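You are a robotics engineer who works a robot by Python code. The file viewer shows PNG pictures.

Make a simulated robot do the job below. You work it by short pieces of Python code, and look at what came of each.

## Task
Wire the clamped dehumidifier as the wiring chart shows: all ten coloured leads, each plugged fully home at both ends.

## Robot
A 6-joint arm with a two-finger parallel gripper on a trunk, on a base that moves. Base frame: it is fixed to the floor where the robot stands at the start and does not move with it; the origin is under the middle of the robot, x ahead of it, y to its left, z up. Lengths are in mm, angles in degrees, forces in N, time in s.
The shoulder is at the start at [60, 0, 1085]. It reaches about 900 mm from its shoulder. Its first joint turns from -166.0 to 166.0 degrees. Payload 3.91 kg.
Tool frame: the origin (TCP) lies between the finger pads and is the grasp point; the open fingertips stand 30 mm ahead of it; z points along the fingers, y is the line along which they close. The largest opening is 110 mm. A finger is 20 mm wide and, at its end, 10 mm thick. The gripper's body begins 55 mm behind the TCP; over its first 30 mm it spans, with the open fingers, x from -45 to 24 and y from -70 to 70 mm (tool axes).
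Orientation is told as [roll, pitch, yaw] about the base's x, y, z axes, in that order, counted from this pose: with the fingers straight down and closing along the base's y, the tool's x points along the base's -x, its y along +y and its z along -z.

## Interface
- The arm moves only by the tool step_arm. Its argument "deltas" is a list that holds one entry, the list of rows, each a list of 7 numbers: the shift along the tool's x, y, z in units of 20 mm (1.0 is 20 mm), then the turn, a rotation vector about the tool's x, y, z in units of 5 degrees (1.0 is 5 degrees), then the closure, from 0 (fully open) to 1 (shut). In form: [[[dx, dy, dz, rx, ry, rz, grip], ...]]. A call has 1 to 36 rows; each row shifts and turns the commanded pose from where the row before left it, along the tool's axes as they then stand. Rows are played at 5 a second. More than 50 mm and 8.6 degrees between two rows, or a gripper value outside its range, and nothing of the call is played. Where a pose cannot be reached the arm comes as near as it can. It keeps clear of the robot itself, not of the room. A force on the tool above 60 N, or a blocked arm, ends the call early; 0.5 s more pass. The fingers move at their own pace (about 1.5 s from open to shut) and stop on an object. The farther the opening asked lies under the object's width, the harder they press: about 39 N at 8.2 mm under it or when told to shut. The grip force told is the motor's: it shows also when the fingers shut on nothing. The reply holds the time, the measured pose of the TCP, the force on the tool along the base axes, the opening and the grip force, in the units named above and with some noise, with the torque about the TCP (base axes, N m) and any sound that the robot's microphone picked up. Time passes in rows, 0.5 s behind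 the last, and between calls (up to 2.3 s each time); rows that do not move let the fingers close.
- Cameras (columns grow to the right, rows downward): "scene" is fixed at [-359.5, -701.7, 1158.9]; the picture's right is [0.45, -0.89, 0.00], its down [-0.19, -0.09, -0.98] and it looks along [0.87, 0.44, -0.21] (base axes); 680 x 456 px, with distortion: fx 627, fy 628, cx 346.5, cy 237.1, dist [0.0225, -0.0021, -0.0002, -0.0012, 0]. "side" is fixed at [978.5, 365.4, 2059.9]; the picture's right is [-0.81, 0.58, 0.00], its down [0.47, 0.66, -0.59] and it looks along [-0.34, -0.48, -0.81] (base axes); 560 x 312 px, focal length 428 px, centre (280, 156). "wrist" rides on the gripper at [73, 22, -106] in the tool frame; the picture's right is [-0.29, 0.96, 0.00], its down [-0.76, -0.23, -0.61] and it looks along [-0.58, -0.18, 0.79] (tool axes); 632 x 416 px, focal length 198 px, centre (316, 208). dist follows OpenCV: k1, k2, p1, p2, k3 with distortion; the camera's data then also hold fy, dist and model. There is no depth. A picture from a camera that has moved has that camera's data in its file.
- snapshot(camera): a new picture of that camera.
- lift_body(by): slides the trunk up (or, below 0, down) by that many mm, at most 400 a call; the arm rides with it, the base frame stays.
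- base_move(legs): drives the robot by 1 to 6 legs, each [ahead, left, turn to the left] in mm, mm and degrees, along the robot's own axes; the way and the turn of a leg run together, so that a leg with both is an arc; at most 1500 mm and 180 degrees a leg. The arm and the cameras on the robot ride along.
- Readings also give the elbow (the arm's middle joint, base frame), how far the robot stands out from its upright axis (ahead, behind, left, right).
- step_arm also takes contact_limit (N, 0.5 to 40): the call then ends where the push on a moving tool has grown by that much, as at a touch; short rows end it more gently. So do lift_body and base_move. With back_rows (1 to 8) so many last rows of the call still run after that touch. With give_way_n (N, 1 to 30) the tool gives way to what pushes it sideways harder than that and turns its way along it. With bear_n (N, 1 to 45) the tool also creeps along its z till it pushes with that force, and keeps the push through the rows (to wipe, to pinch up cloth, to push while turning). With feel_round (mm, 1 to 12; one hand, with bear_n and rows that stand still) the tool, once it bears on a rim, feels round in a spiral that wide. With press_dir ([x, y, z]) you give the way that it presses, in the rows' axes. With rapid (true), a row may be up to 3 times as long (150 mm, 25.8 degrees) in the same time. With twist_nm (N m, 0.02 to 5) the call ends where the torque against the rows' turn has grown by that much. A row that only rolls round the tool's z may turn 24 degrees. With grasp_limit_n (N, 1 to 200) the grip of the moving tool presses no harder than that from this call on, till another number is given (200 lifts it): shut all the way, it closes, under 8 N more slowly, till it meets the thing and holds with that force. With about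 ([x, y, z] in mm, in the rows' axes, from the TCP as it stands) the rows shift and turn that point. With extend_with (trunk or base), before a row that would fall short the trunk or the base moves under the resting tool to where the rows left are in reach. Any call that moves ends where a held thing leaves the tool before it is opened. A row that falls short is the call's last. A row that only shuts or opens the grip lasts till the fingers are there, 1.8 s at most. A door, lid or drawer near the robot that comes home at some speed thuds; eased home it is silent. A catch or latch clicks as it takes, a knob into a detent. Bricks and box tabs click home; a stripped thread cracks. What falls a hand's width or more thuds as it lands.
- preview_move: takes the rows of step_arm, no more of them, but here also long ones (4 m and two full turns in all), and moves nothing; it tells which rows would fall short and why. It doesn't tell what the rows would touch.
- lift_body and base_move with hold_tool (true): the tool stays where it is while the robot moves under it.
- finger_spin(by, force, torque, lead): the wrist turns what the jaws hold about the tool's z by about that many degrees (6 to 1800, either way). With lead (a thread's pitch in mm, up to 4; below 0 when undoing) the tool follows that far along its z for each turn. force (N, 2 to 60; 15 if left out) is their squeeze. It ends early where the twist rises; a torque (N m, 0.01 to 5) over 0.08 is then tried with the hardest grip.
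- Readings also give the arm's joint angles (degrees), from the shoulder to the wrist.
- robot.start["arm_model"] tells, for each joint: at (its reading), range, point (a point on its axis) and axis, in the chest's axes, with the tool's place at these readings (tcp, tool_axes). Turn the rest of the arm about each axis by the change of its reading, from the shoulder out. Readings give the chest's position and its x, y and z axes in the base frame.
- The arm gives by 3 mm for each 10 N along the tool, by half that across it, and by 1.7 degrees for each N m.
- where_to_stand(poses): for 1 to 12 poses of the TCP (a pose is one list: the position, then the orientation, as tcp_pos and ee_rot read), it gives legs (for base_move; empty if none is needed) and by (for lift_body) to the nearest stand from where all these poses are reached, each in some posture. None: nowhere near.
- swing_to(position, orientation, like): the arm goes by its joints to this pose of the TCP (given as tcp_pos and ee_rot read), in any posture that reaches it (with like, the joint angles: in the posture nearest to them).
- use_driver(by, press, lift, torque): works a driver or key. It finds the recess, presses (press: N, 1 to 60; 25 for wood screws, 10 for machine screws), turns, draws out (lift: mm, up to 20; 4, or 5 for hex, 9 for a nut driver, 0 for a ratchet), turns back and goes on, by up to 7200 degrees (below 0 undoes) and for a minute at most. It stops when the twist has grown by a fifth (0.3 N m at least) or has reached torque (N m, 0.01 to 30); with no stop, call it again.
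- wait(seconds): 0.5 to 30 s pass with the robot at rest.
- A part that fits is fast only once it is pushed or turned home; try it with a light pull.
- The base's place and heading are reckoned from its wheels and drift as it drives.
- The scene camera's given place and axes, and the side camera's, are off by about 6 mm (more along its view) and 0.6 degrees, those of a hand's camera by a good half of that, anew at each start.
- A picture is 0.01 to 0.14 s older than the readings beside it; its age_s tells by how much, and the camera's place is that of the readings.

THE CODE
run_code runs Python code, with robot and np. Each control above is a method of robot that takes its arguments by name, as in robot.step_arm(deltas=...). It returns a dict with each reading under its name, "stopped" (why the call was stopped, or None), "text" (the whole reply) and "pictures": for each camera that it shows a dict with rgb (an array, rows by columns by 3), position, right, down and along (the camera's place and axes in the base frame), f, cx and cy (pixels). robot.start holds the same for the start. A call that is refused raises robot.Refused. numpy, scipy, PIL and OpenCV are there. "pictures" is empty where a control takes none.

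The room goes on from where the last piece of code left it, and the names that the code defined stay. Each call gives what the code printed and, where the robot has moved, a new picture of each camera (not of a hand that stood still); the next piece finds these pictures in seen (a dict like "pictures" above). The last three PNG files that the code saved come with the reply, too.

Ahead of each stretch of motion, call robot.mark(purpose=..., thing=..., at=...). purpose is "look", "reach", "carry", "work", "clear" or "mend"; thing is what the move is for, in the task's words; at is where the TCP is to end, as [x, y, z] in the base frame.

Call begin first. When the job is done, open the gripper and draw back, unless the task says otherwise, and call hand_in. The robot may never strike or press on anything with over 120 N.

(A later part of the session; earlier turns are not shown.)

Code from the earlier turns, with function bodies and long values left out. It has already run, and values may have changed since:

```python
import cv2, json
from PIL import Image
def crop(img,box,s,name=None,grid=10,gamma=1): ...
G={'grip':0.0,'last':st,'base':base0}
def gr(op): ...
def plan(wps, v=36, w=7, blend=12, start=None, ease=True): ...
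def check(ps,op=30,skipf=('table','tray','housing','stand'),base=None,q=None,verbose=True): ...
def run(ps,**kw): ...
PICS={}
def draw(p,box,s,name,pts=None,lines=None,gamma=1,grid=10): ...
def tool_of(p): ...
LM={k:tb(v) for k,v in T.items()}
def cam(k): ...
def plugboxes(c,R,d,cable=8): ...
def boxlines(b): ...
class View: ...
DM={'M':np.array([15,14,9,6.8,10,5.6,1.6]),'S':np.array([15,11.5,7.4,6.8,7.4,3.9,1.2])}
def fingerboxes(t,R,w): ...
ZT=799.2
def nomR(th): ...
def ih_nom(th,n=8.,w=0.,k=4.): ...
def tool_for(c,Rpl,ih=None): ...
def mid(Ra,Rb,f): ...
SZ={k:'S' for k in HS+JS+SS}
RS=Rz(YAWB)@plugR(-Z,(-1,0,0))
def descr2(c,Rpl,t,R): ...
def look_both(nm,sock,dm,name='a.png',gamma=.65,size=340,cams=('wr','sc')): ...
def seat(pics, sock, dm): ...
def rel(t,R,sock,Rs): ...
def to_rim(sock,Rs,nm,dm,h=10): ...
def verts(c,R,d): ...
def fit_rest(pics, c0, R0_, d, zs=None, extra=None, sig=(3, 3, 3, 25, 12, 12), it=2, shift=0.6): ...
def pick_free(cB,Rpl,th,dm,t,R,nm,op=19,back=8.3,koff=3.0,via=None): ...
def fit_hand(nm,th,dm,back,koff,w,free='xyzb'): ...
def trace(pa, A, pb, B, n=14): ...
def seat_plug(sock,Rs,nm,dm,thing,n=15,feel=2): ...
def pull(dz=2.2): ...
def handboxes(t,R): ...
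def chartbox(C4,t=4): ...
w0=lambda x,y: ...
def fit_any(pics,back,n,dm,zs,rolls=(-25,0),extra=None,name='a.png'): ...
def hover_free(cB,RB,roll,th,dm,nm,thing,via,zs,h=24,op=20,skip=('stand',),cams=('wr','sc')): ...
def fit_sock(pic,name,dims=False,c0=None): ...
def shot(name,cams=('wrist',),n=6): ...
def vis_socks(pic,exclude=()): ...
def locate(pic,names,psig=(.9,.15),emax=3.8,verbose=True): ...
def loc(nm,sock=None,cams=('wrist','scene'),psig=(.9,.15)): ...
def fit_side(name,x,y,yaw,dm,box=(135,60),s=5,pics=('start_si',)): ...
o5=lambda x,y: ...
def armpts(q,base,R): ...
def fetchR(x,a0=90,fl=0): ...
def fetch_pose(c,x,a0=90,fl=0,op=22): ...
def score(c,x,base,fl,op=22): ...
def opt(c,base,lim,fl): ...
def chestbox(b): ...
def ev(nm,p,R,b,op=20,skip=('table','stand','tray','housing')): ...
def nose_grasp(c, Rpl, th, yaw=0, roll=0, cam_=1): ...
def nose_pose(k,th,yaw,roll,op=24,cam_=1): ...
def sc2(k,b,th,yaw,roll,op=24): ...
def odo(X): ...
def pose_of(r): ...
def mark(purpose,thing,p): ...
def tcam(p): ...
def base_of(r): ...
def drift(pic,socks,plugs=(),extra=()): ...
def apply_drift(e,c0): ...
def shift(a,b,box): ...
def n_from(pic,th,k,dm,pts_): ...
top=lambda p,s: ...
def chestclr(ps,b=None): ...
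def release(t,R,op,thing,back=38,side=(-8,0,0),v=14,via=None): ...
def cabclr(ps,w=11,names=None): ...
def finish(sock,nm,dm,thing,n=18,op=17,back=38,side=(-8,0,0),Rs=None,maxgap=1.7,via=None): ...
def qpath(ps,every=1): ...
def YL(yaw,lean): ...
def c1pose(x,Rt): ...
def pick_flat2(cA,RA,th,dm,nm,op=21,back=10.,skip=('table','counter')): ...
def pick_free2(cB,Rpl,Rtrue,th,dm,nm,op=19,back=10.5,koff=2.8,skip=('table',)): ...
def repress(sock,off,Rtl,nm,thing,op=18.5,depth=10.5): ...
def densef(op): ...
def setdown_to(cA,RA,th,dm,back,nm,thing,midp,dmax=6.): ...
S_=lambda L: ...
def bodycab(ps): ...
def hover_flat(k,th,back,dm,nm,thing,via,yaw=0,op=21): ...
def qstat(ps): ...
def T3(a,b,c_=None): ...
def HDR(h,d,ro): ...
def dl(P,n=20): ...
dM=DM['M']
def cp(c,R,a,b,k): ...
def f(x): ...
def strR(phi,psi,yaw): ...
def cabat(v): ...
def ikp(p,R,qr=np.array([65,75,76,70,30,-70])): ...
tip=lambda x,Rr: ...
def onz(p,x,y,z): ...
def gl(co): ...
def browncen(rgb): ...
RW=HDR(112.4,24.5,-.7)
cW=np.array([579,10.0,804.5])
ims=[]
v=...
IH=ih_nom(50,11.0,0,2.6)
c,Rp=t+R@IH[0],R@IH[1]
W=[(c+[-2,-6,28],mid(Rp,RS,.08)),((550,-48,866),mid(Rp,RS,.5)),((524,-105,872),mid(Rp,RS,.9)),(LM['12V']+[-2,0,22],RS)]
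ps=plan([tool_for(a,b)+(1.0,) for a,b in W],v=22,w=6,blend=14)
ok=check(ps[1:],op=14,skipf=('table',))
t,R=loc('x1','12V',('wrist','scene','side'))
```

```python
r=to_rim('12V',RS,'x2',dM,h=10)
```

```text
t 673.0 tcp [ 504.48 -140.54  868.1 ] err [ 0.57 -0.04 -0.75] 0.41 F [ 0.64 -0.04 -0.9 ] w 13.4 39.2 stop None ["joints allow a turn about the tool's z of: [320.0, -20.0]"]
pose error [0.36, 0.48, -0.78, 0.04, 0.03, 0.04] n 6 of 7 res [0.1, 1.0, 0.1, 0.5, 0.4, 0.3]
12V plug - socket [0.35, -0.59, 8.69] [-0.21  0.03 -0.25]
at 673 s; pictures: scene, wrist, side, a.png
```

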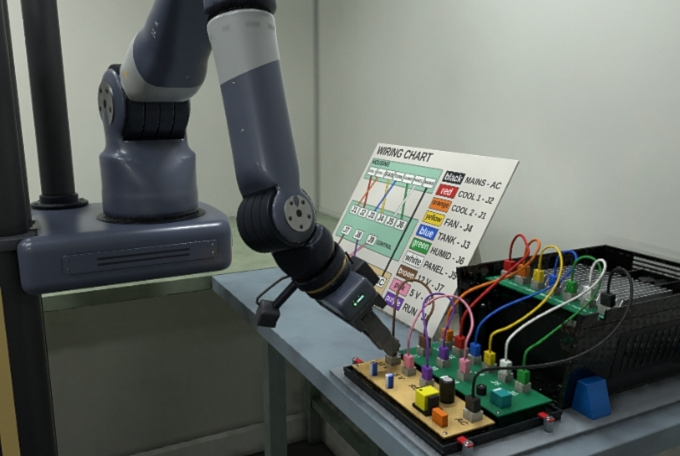

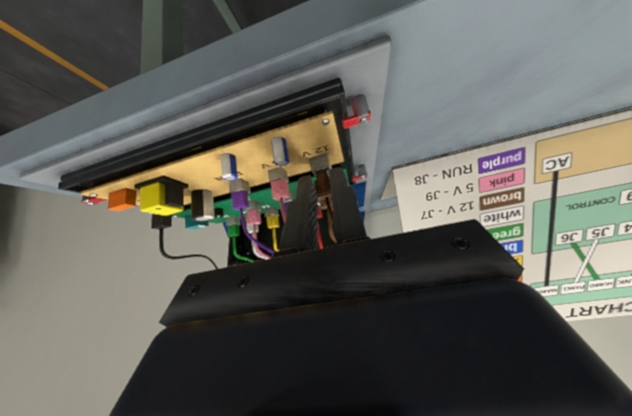

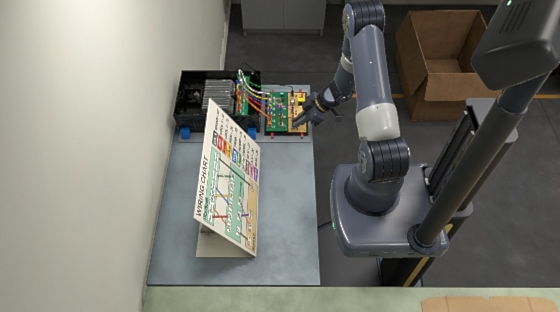

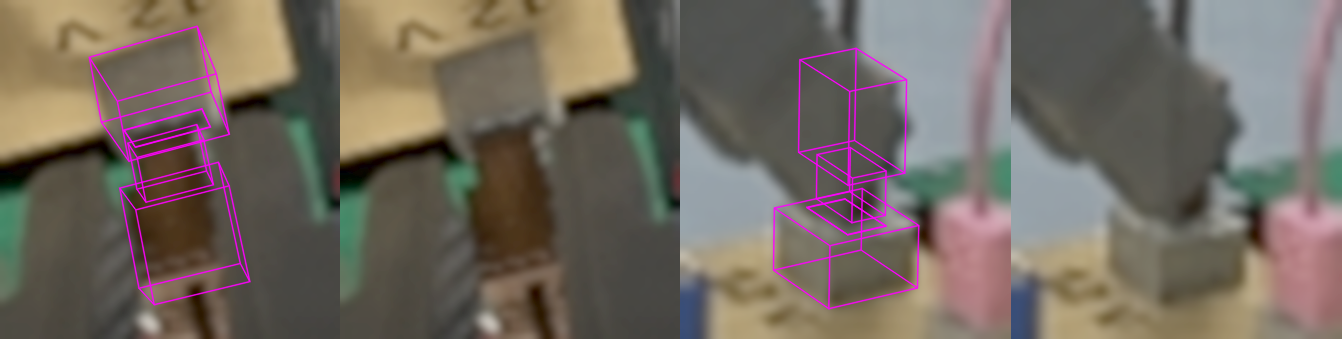

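```python
ok=finish('12V','x3',dM,'brown lead',n=21,op=19.5,back=42,side=(-8,0,0));print(ok)
crop(cam(('x3r' if 'x3r_sc' in PICS else 'x3')+'_sc')['rgb'],(350,260,520,420),6,'c.png',gamma=.8);
```

```text
t 674.0 tcp [ 503.81 -140.28  866.6 ] err [-0.1   0.22  1.75] 0.51 F [2.29 0.41 1.1 ] w 13.4 39.1 stop None ["joints allow a turn about the tool's z of: [320.0, -20.0]"]
t 679.9 tcp [ 503.56 -142.68  856.9 ] err [-0.35 -2.18 -7.95] 3.02 F [-1.41  2.31  2.2 ] w 13.3 38.9 stop stopped in row 3: it sank and bears again, or is held from two sides; the commanded pose is now the measured one ['mean force: [-0.38, 0.05, 8.87]', "joints allow a turn about the tool's z of: [330.0, -10.0]", 'the tool went since the first touch: [-1.4, -0.1, -6.9]', 'heard: snap', 'stopped in row 3: it sank and bears again, or is held from two sides; the commanded pose is now the measured one']
pose error [-0.07, -0.32, -0.01, 0.01, -0.02, -0.02] n 2 of 4 res [1.5, 0.4]
12V plug - socket [-0.21, 0.32, 0.6] [ 0.2  -3.    0.37]
t 681.1 tcp [ 503.7 -142.7  857.2] err [ 1.41 -2.26 -3.13] 0.3 F [-0.64  2.62 -4.6 ] w 13.3 39.4 stop None ['mean force: [0.9, 1.4, -5.06]', "joints allow a turn about the tool's z of: [330.0, -10.0]"]
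pull force [0.9, 1.4, -5.06]
t 681.8 tcp [ 502.42 -141.77  859.  ] err [ 0.13 -1.33  0.27] 0.35 F [-0.65  0.4   0.3 ] w 19.1 0.1 stop None ["joints allow a turn about the tool's z of: [330.0, -10.0]"]
t 684.2 tcp [ 465.23 -140.87  888.3 ] err [-0.42 -0.32 -1.15] 0.3 F [ 0.56 -0.09 -0.9 ] w 19.1 0.1 stop None ["joints allow a turn about the tool's z of: [320.0, -20.0]"]
pose error [-0.36, -0.14, -0.22, 0.03, 0.01, -0.03] n 7 of 9 res [0.2, 0.0, 0.4, 1.1, 0.3, 0.0, 0.6]
seat -1.0 -0.25
True
at 684 s; pictures: scene, wrist, side, b.png, c.png
```

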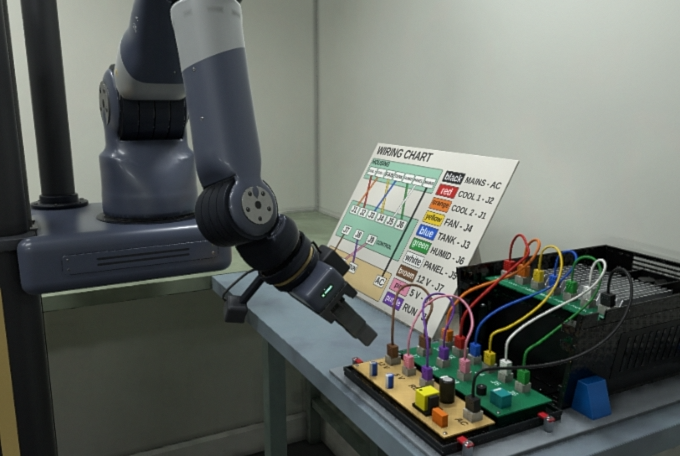

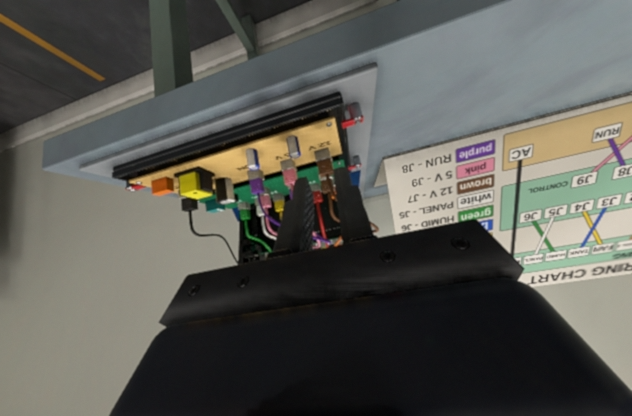

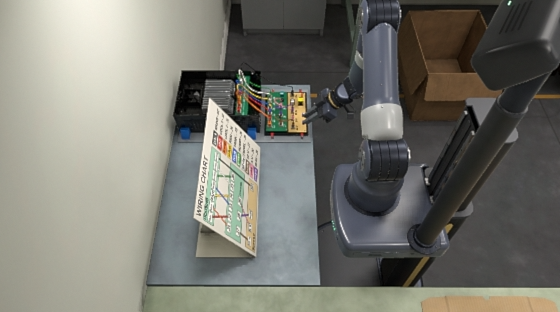

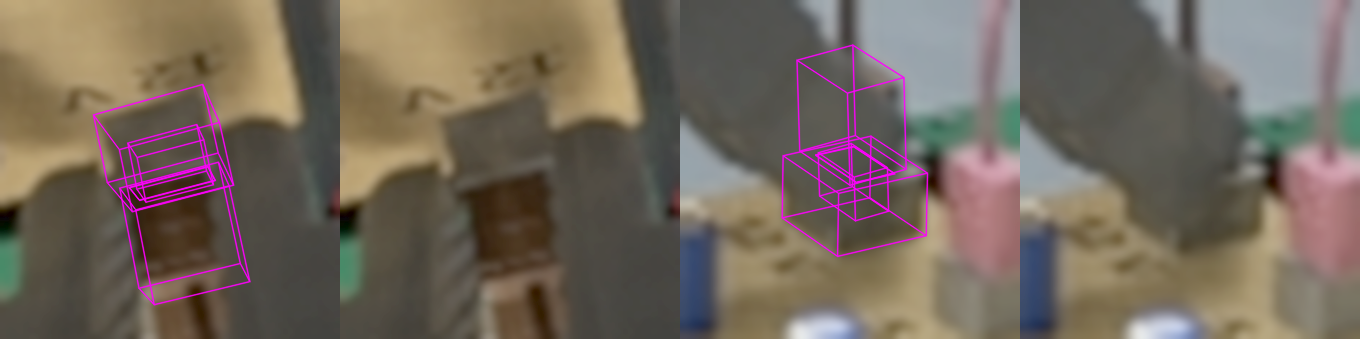

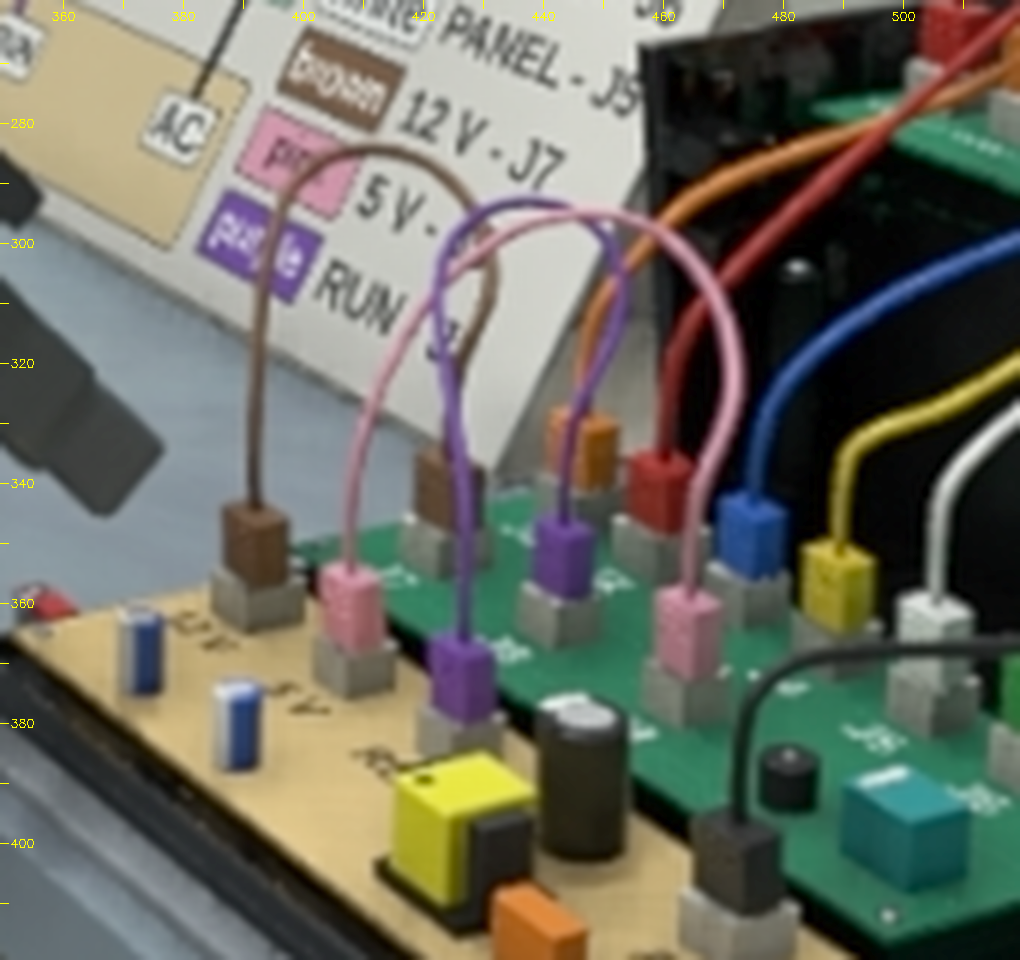

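```python
shot('z0',('scene','side'),n=16)
names=['COOL1','COOL2','FAN','TANK','HUMID','PANEL','MAINS','J1','J2','J3','J4','J5','J6','J7','J8','J9','12V','5V','RUN','AC']
print({k:float(seat(['z0_sc'],k,DM[SZ[k]])) for k in names})
rgb=cam('z0_sc')['rgb']
crop(rgb,(495,245,625,325),10,'a.png',gamma=.65,grid=0)
crop(rgb,(380,318,540,432),8,'b.png',gamma=.7,grid=0)
s0=robot.start['pictures']['scene']['rgb']
Image.fromarray(np.hstack([crop(s0,(300,130,680,456),1.8,grid=0),crop(rgb,(300,130,680,456),1.8,grid=0)])).save('c.png')
for box in((440,150,522,250),(560,385,615,420),(340,385,470,452)):
    a,b=[cv2.cvtColor(np.ascontiguousarray(x[box[1]:box[3],box[0]:box[2]]),cv2.COLOR_RGB2GRAY).astype(np.float32) for x in(s0,rgb)];print(box,cv2.phaseCorrelate(a,b,cv2.createHanningWindow(a.shape[::-1],cv2.CV_32F)))
```

```text
{'COOL1': 0.0, 'COOL2': 0.25, 'FAN': 0.5, 'TANK': 1.25, 'HUMID': 0.25, 'PANEL': 0.75, 'MAINS': 0.0, 'J1': -0.25, 'J2': -0.75, 'J3': 0.0, 'J4': 0.25, 'J5': 0.0, 'J6': -0.5, 'J7': 0.0, 'J8': -0.25, 'J9': -0.25, '12V': -0.25, '5V': 0.25, 'RUN': -0.25, 'AC': -0.25}
(440, 150, 522, 250) ((-0.006334953126447829, 0.009842461707023631), 0.9867088817490471)
(560, 385, 615, 420) ((-0.020063670234456765, 0.022050163133634726), 0.9747145379031146)
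(340, 385, 470, 452) ((0.5374632709621352, -0.030090870123437696), 0.9888051518687495)
at 684 s; pictures: a.png, b.png, c.png
```

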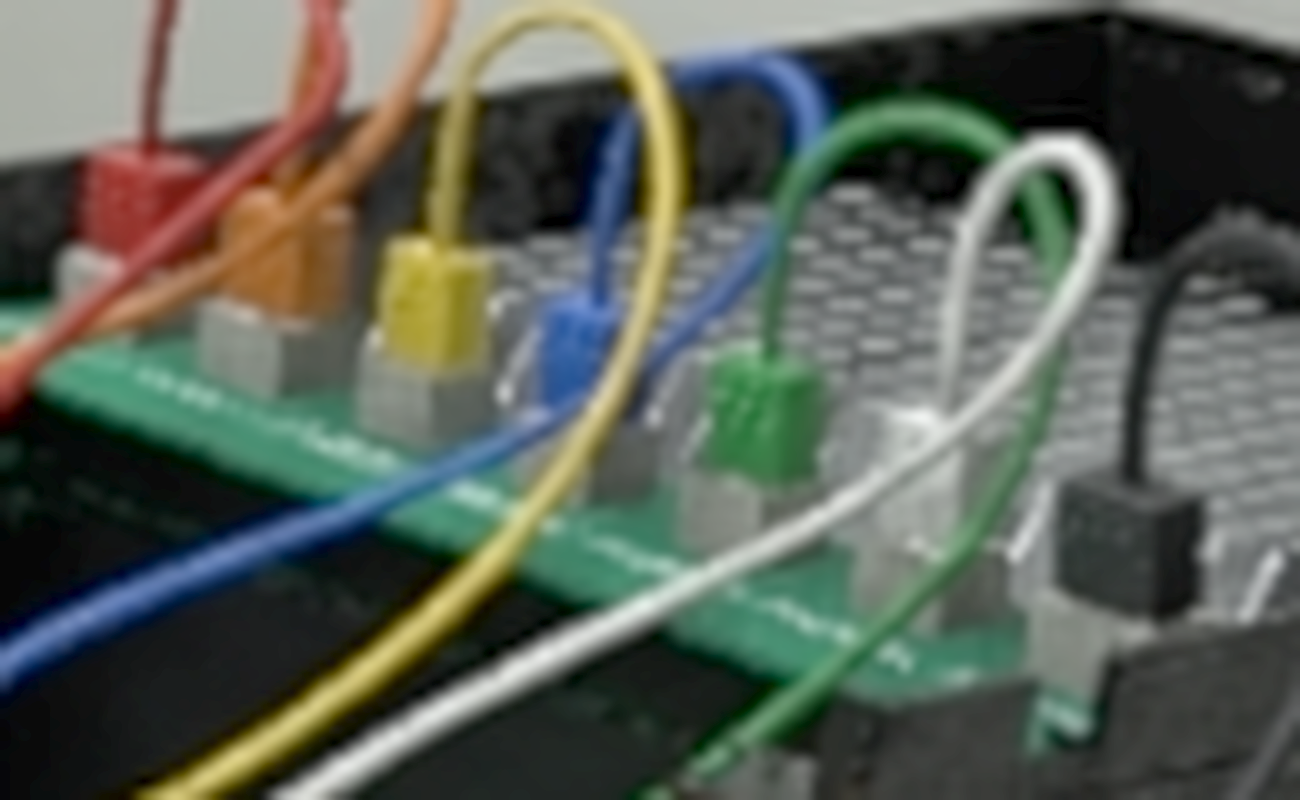

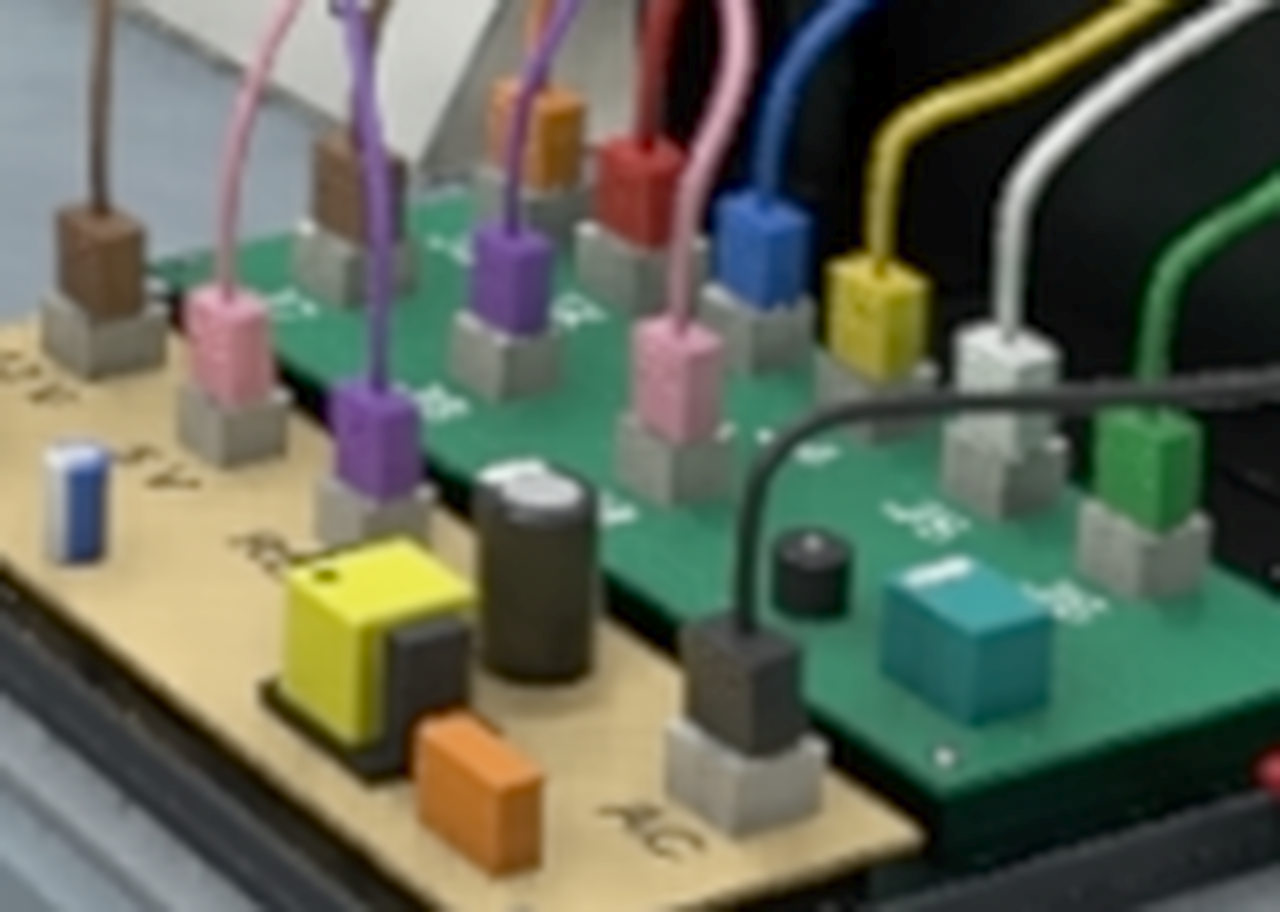

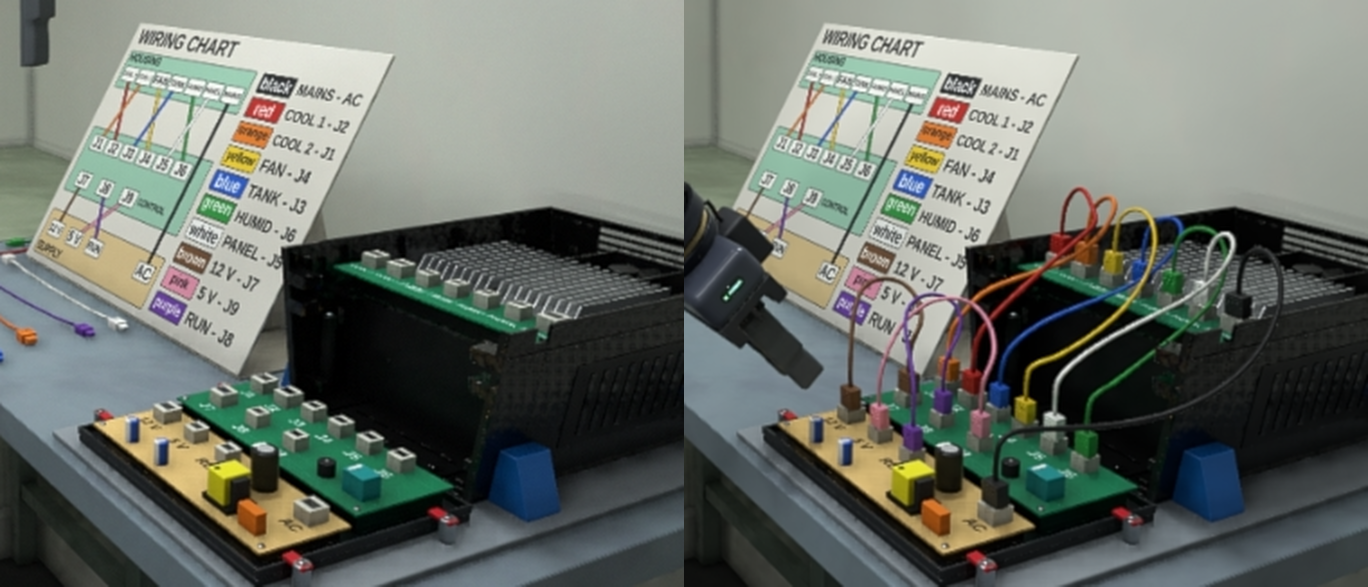

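```python
t,R=G['cmd'];Rf=mid(R,np.array([[-1,0,0],[0,1,0],[0,0,-1.]]),.25)
pf=np.array([425,-135,1010.])
ps=plan([(t+[-14,1,36],R,gr(45)),(pf,Rf,0.0)],v=24,w=5,blend=14);print(qstat(ps),cabclr(ps,20,['pink','purple']));assert check(ps,op=110,skipf=())
mark('clear','wired dehumidifier',pf);r=run(ps+[ps[-1]])
shot('z1',('wrist','scene','side'),n=10)
print({k:float(seat(['z1_sc'],k,DM[SZ[k]])) for k in names})
# the top row: height of each plug's top, from the scene picture
p=cam('z1_sc');ls=[l for k in names[:7] for l in boxlines(plugboxes(LM[k],RS,DM[SZ[k]],0)[0])]
draw(p,(495,245,625,325),10,'a.png',lines=ls,gamma=.65,grid=0)
Image.fromarray(cam('z1_wr')['rgb']).resize((1264,832),Image.LANCZOS).save('b.png')
```

```text
(45, 6, array([  89.,   34.,  108.,   47.,   48., -124.])) {'pink': (41.9, 0), 'purple': (57.4, 0)}
rows 8 margin 18 maxjump 6 clear (38.5, 'finger-tray', 0) qend [  89.21   33.7   108.37   46.57   47.58 -123.74]
t 686.1 tcp [ 424.55 -134.59 1011.1 ] err [-0.45  0.41  1.1 ] 0.33 F [ 0.53 -0.23  0.  ] w 109.5 0.1 stop None ["joints allow a turn about the tool's z of: [290.0, -50.0]"]
{'COOL1': 0.0, 'COOL2': 0.25, 'FAN': 0.5, 'TANK': 1.25, 'HUMID': 0.25, 'PANEL': 0.75, 'MAINS': 0.0, 'J1': -0.25, 'J2': -0.5, 'J3': 0.0, 'J4': 0.25, 'J5': 0.0, 'J6': -0.5, 'J7': 0.0, 'J8': -0.25, 'J9': -0.25, '12V': -0.25, '5V': 0.25, 'RUN': -0.25, 'AC': -0.25}
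at 686 s; pictures: scene, wrist, side, a.png, b.png
```

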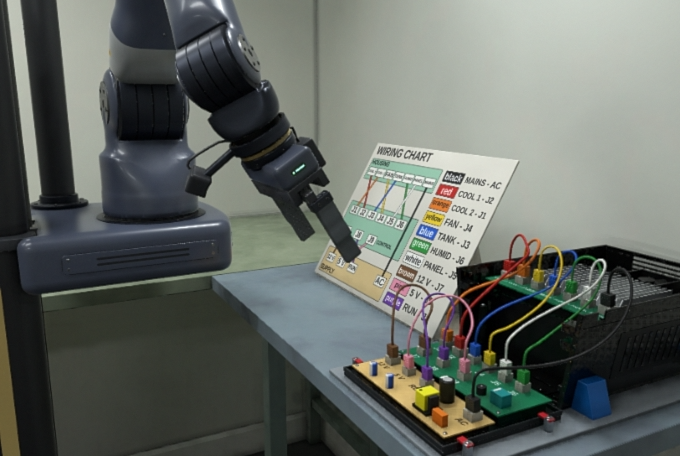

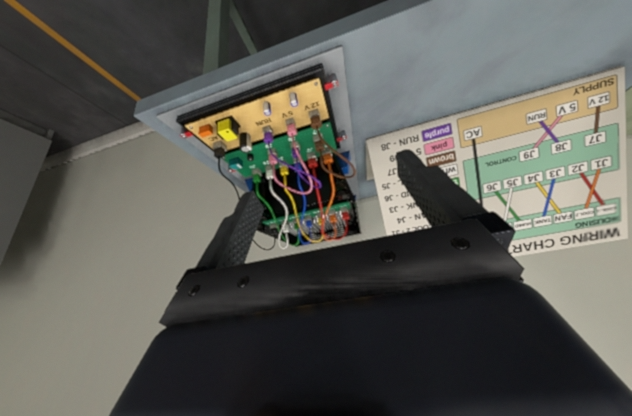

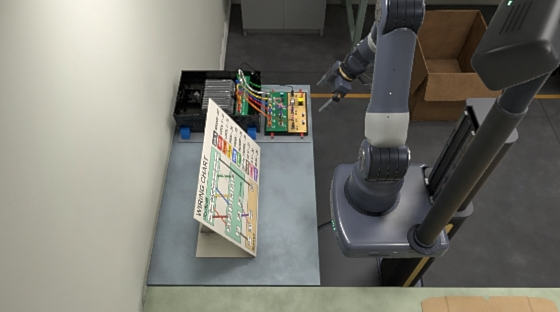

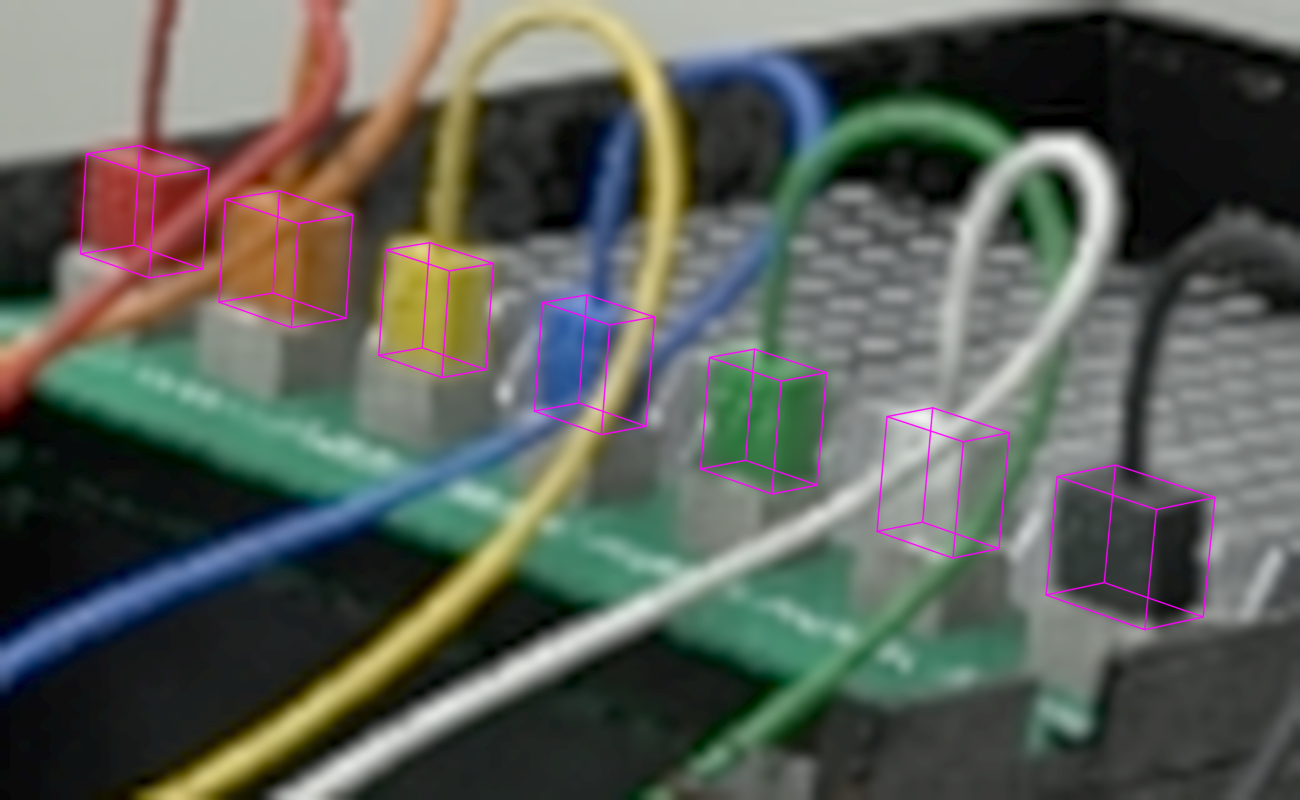

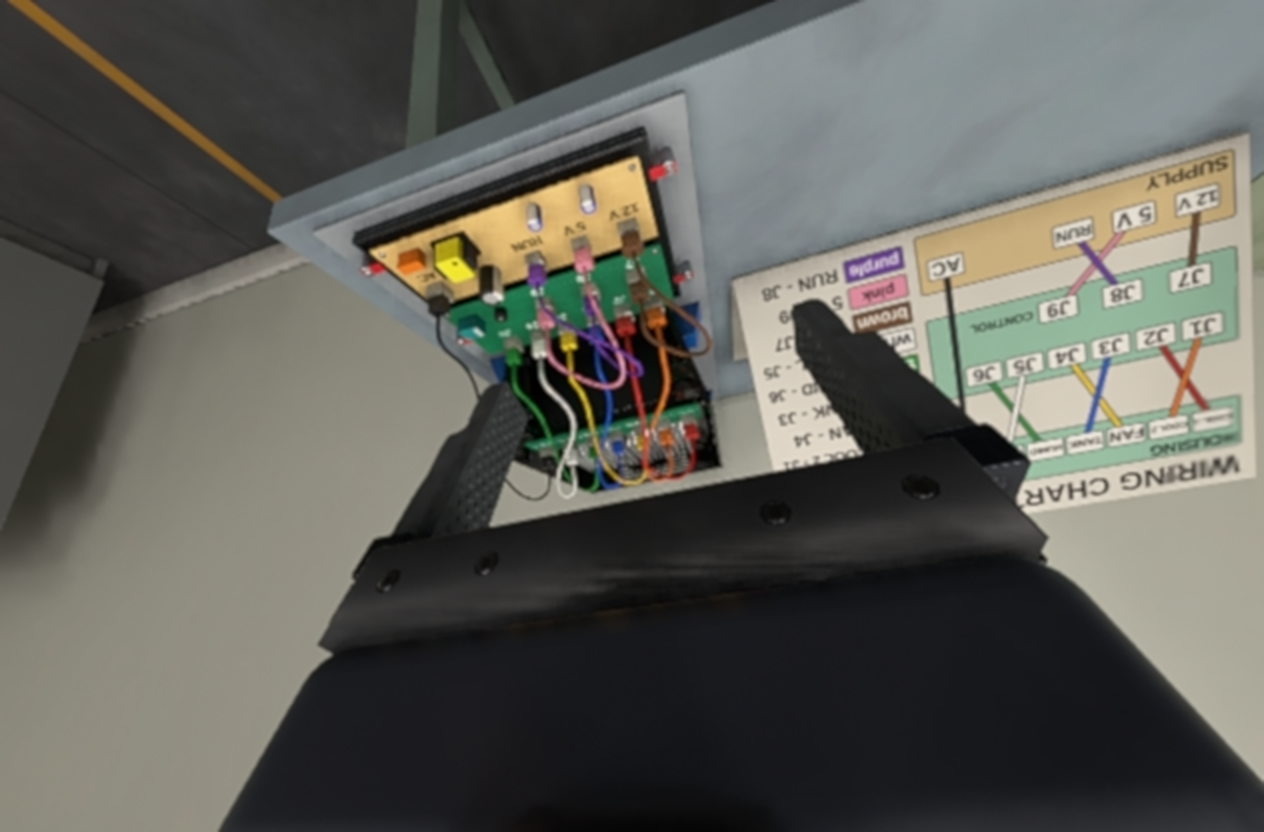

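```python
ims=[]
for k in('FAN','TANK','PANEL'):
    c=[]
    for nm,p in PICS.items():
        if nm.endswith('_wr') and k in p.get('used',()):
            try:
                if k in vis_socks(nm): c.append((np.linalg.norm(cam(nm)['position']-LM[k]),nm))
            except Exception as ex: pass
    c=sorted(c)[:4];print(k,[(nm,round(d),float(seat([nm],k,DM['S']))) for d,nm in c])
    row=[]
    for d,nm in c:
        v=View(cam(nm),LM[k]+[0,0,3],17);row.append(cv2.resize(crop(v.p['rgb'],v.box,8,grid=0,gamma=.7),(280,280)))
    ims.append(np.hstack(row+[np.zeros((280,280,3),np.uint8)]*(4-len(row))))
Image.fromarray(np.vstack(ims)).save('a.png')
```

```text
FAN [('r22c_wr', 178, 0.75), ('r22b_wr', 178, 1.0), ('k15_wr', 187, 0.5), ('k14_wr', 188, 0.75)]
TANK [('g12_wr', 159, 0.0), ('g11_wr', 163, 0.5), ('w10_wr', 165, -0.25), ('y13_wr', 169, 0.0)]
PANEL [('k15_wr', 161, -0.25), ('k14_wr', 163, 0.25), ('g11_wr', 169, 0.5), ('y14_wr', 189, 0.5)]
at 686 s; pictures: a.png
```

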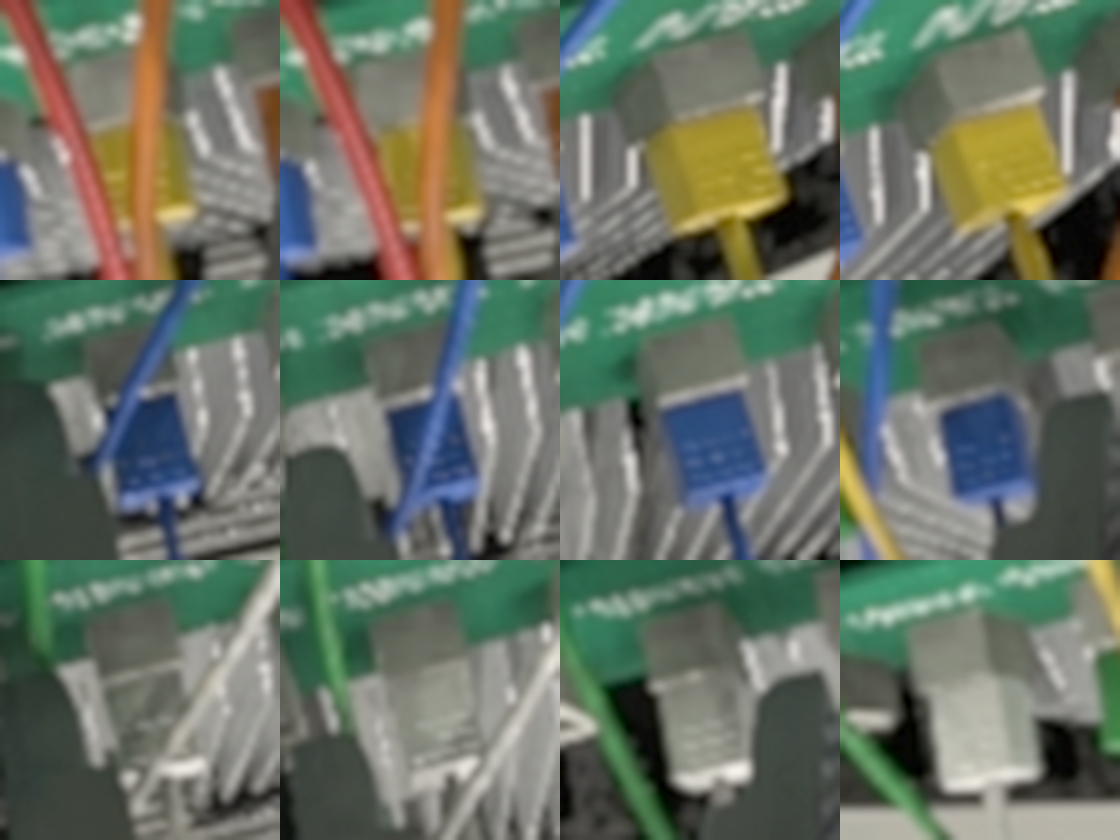

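Request:
hand_in()

```text
Handed in.
```

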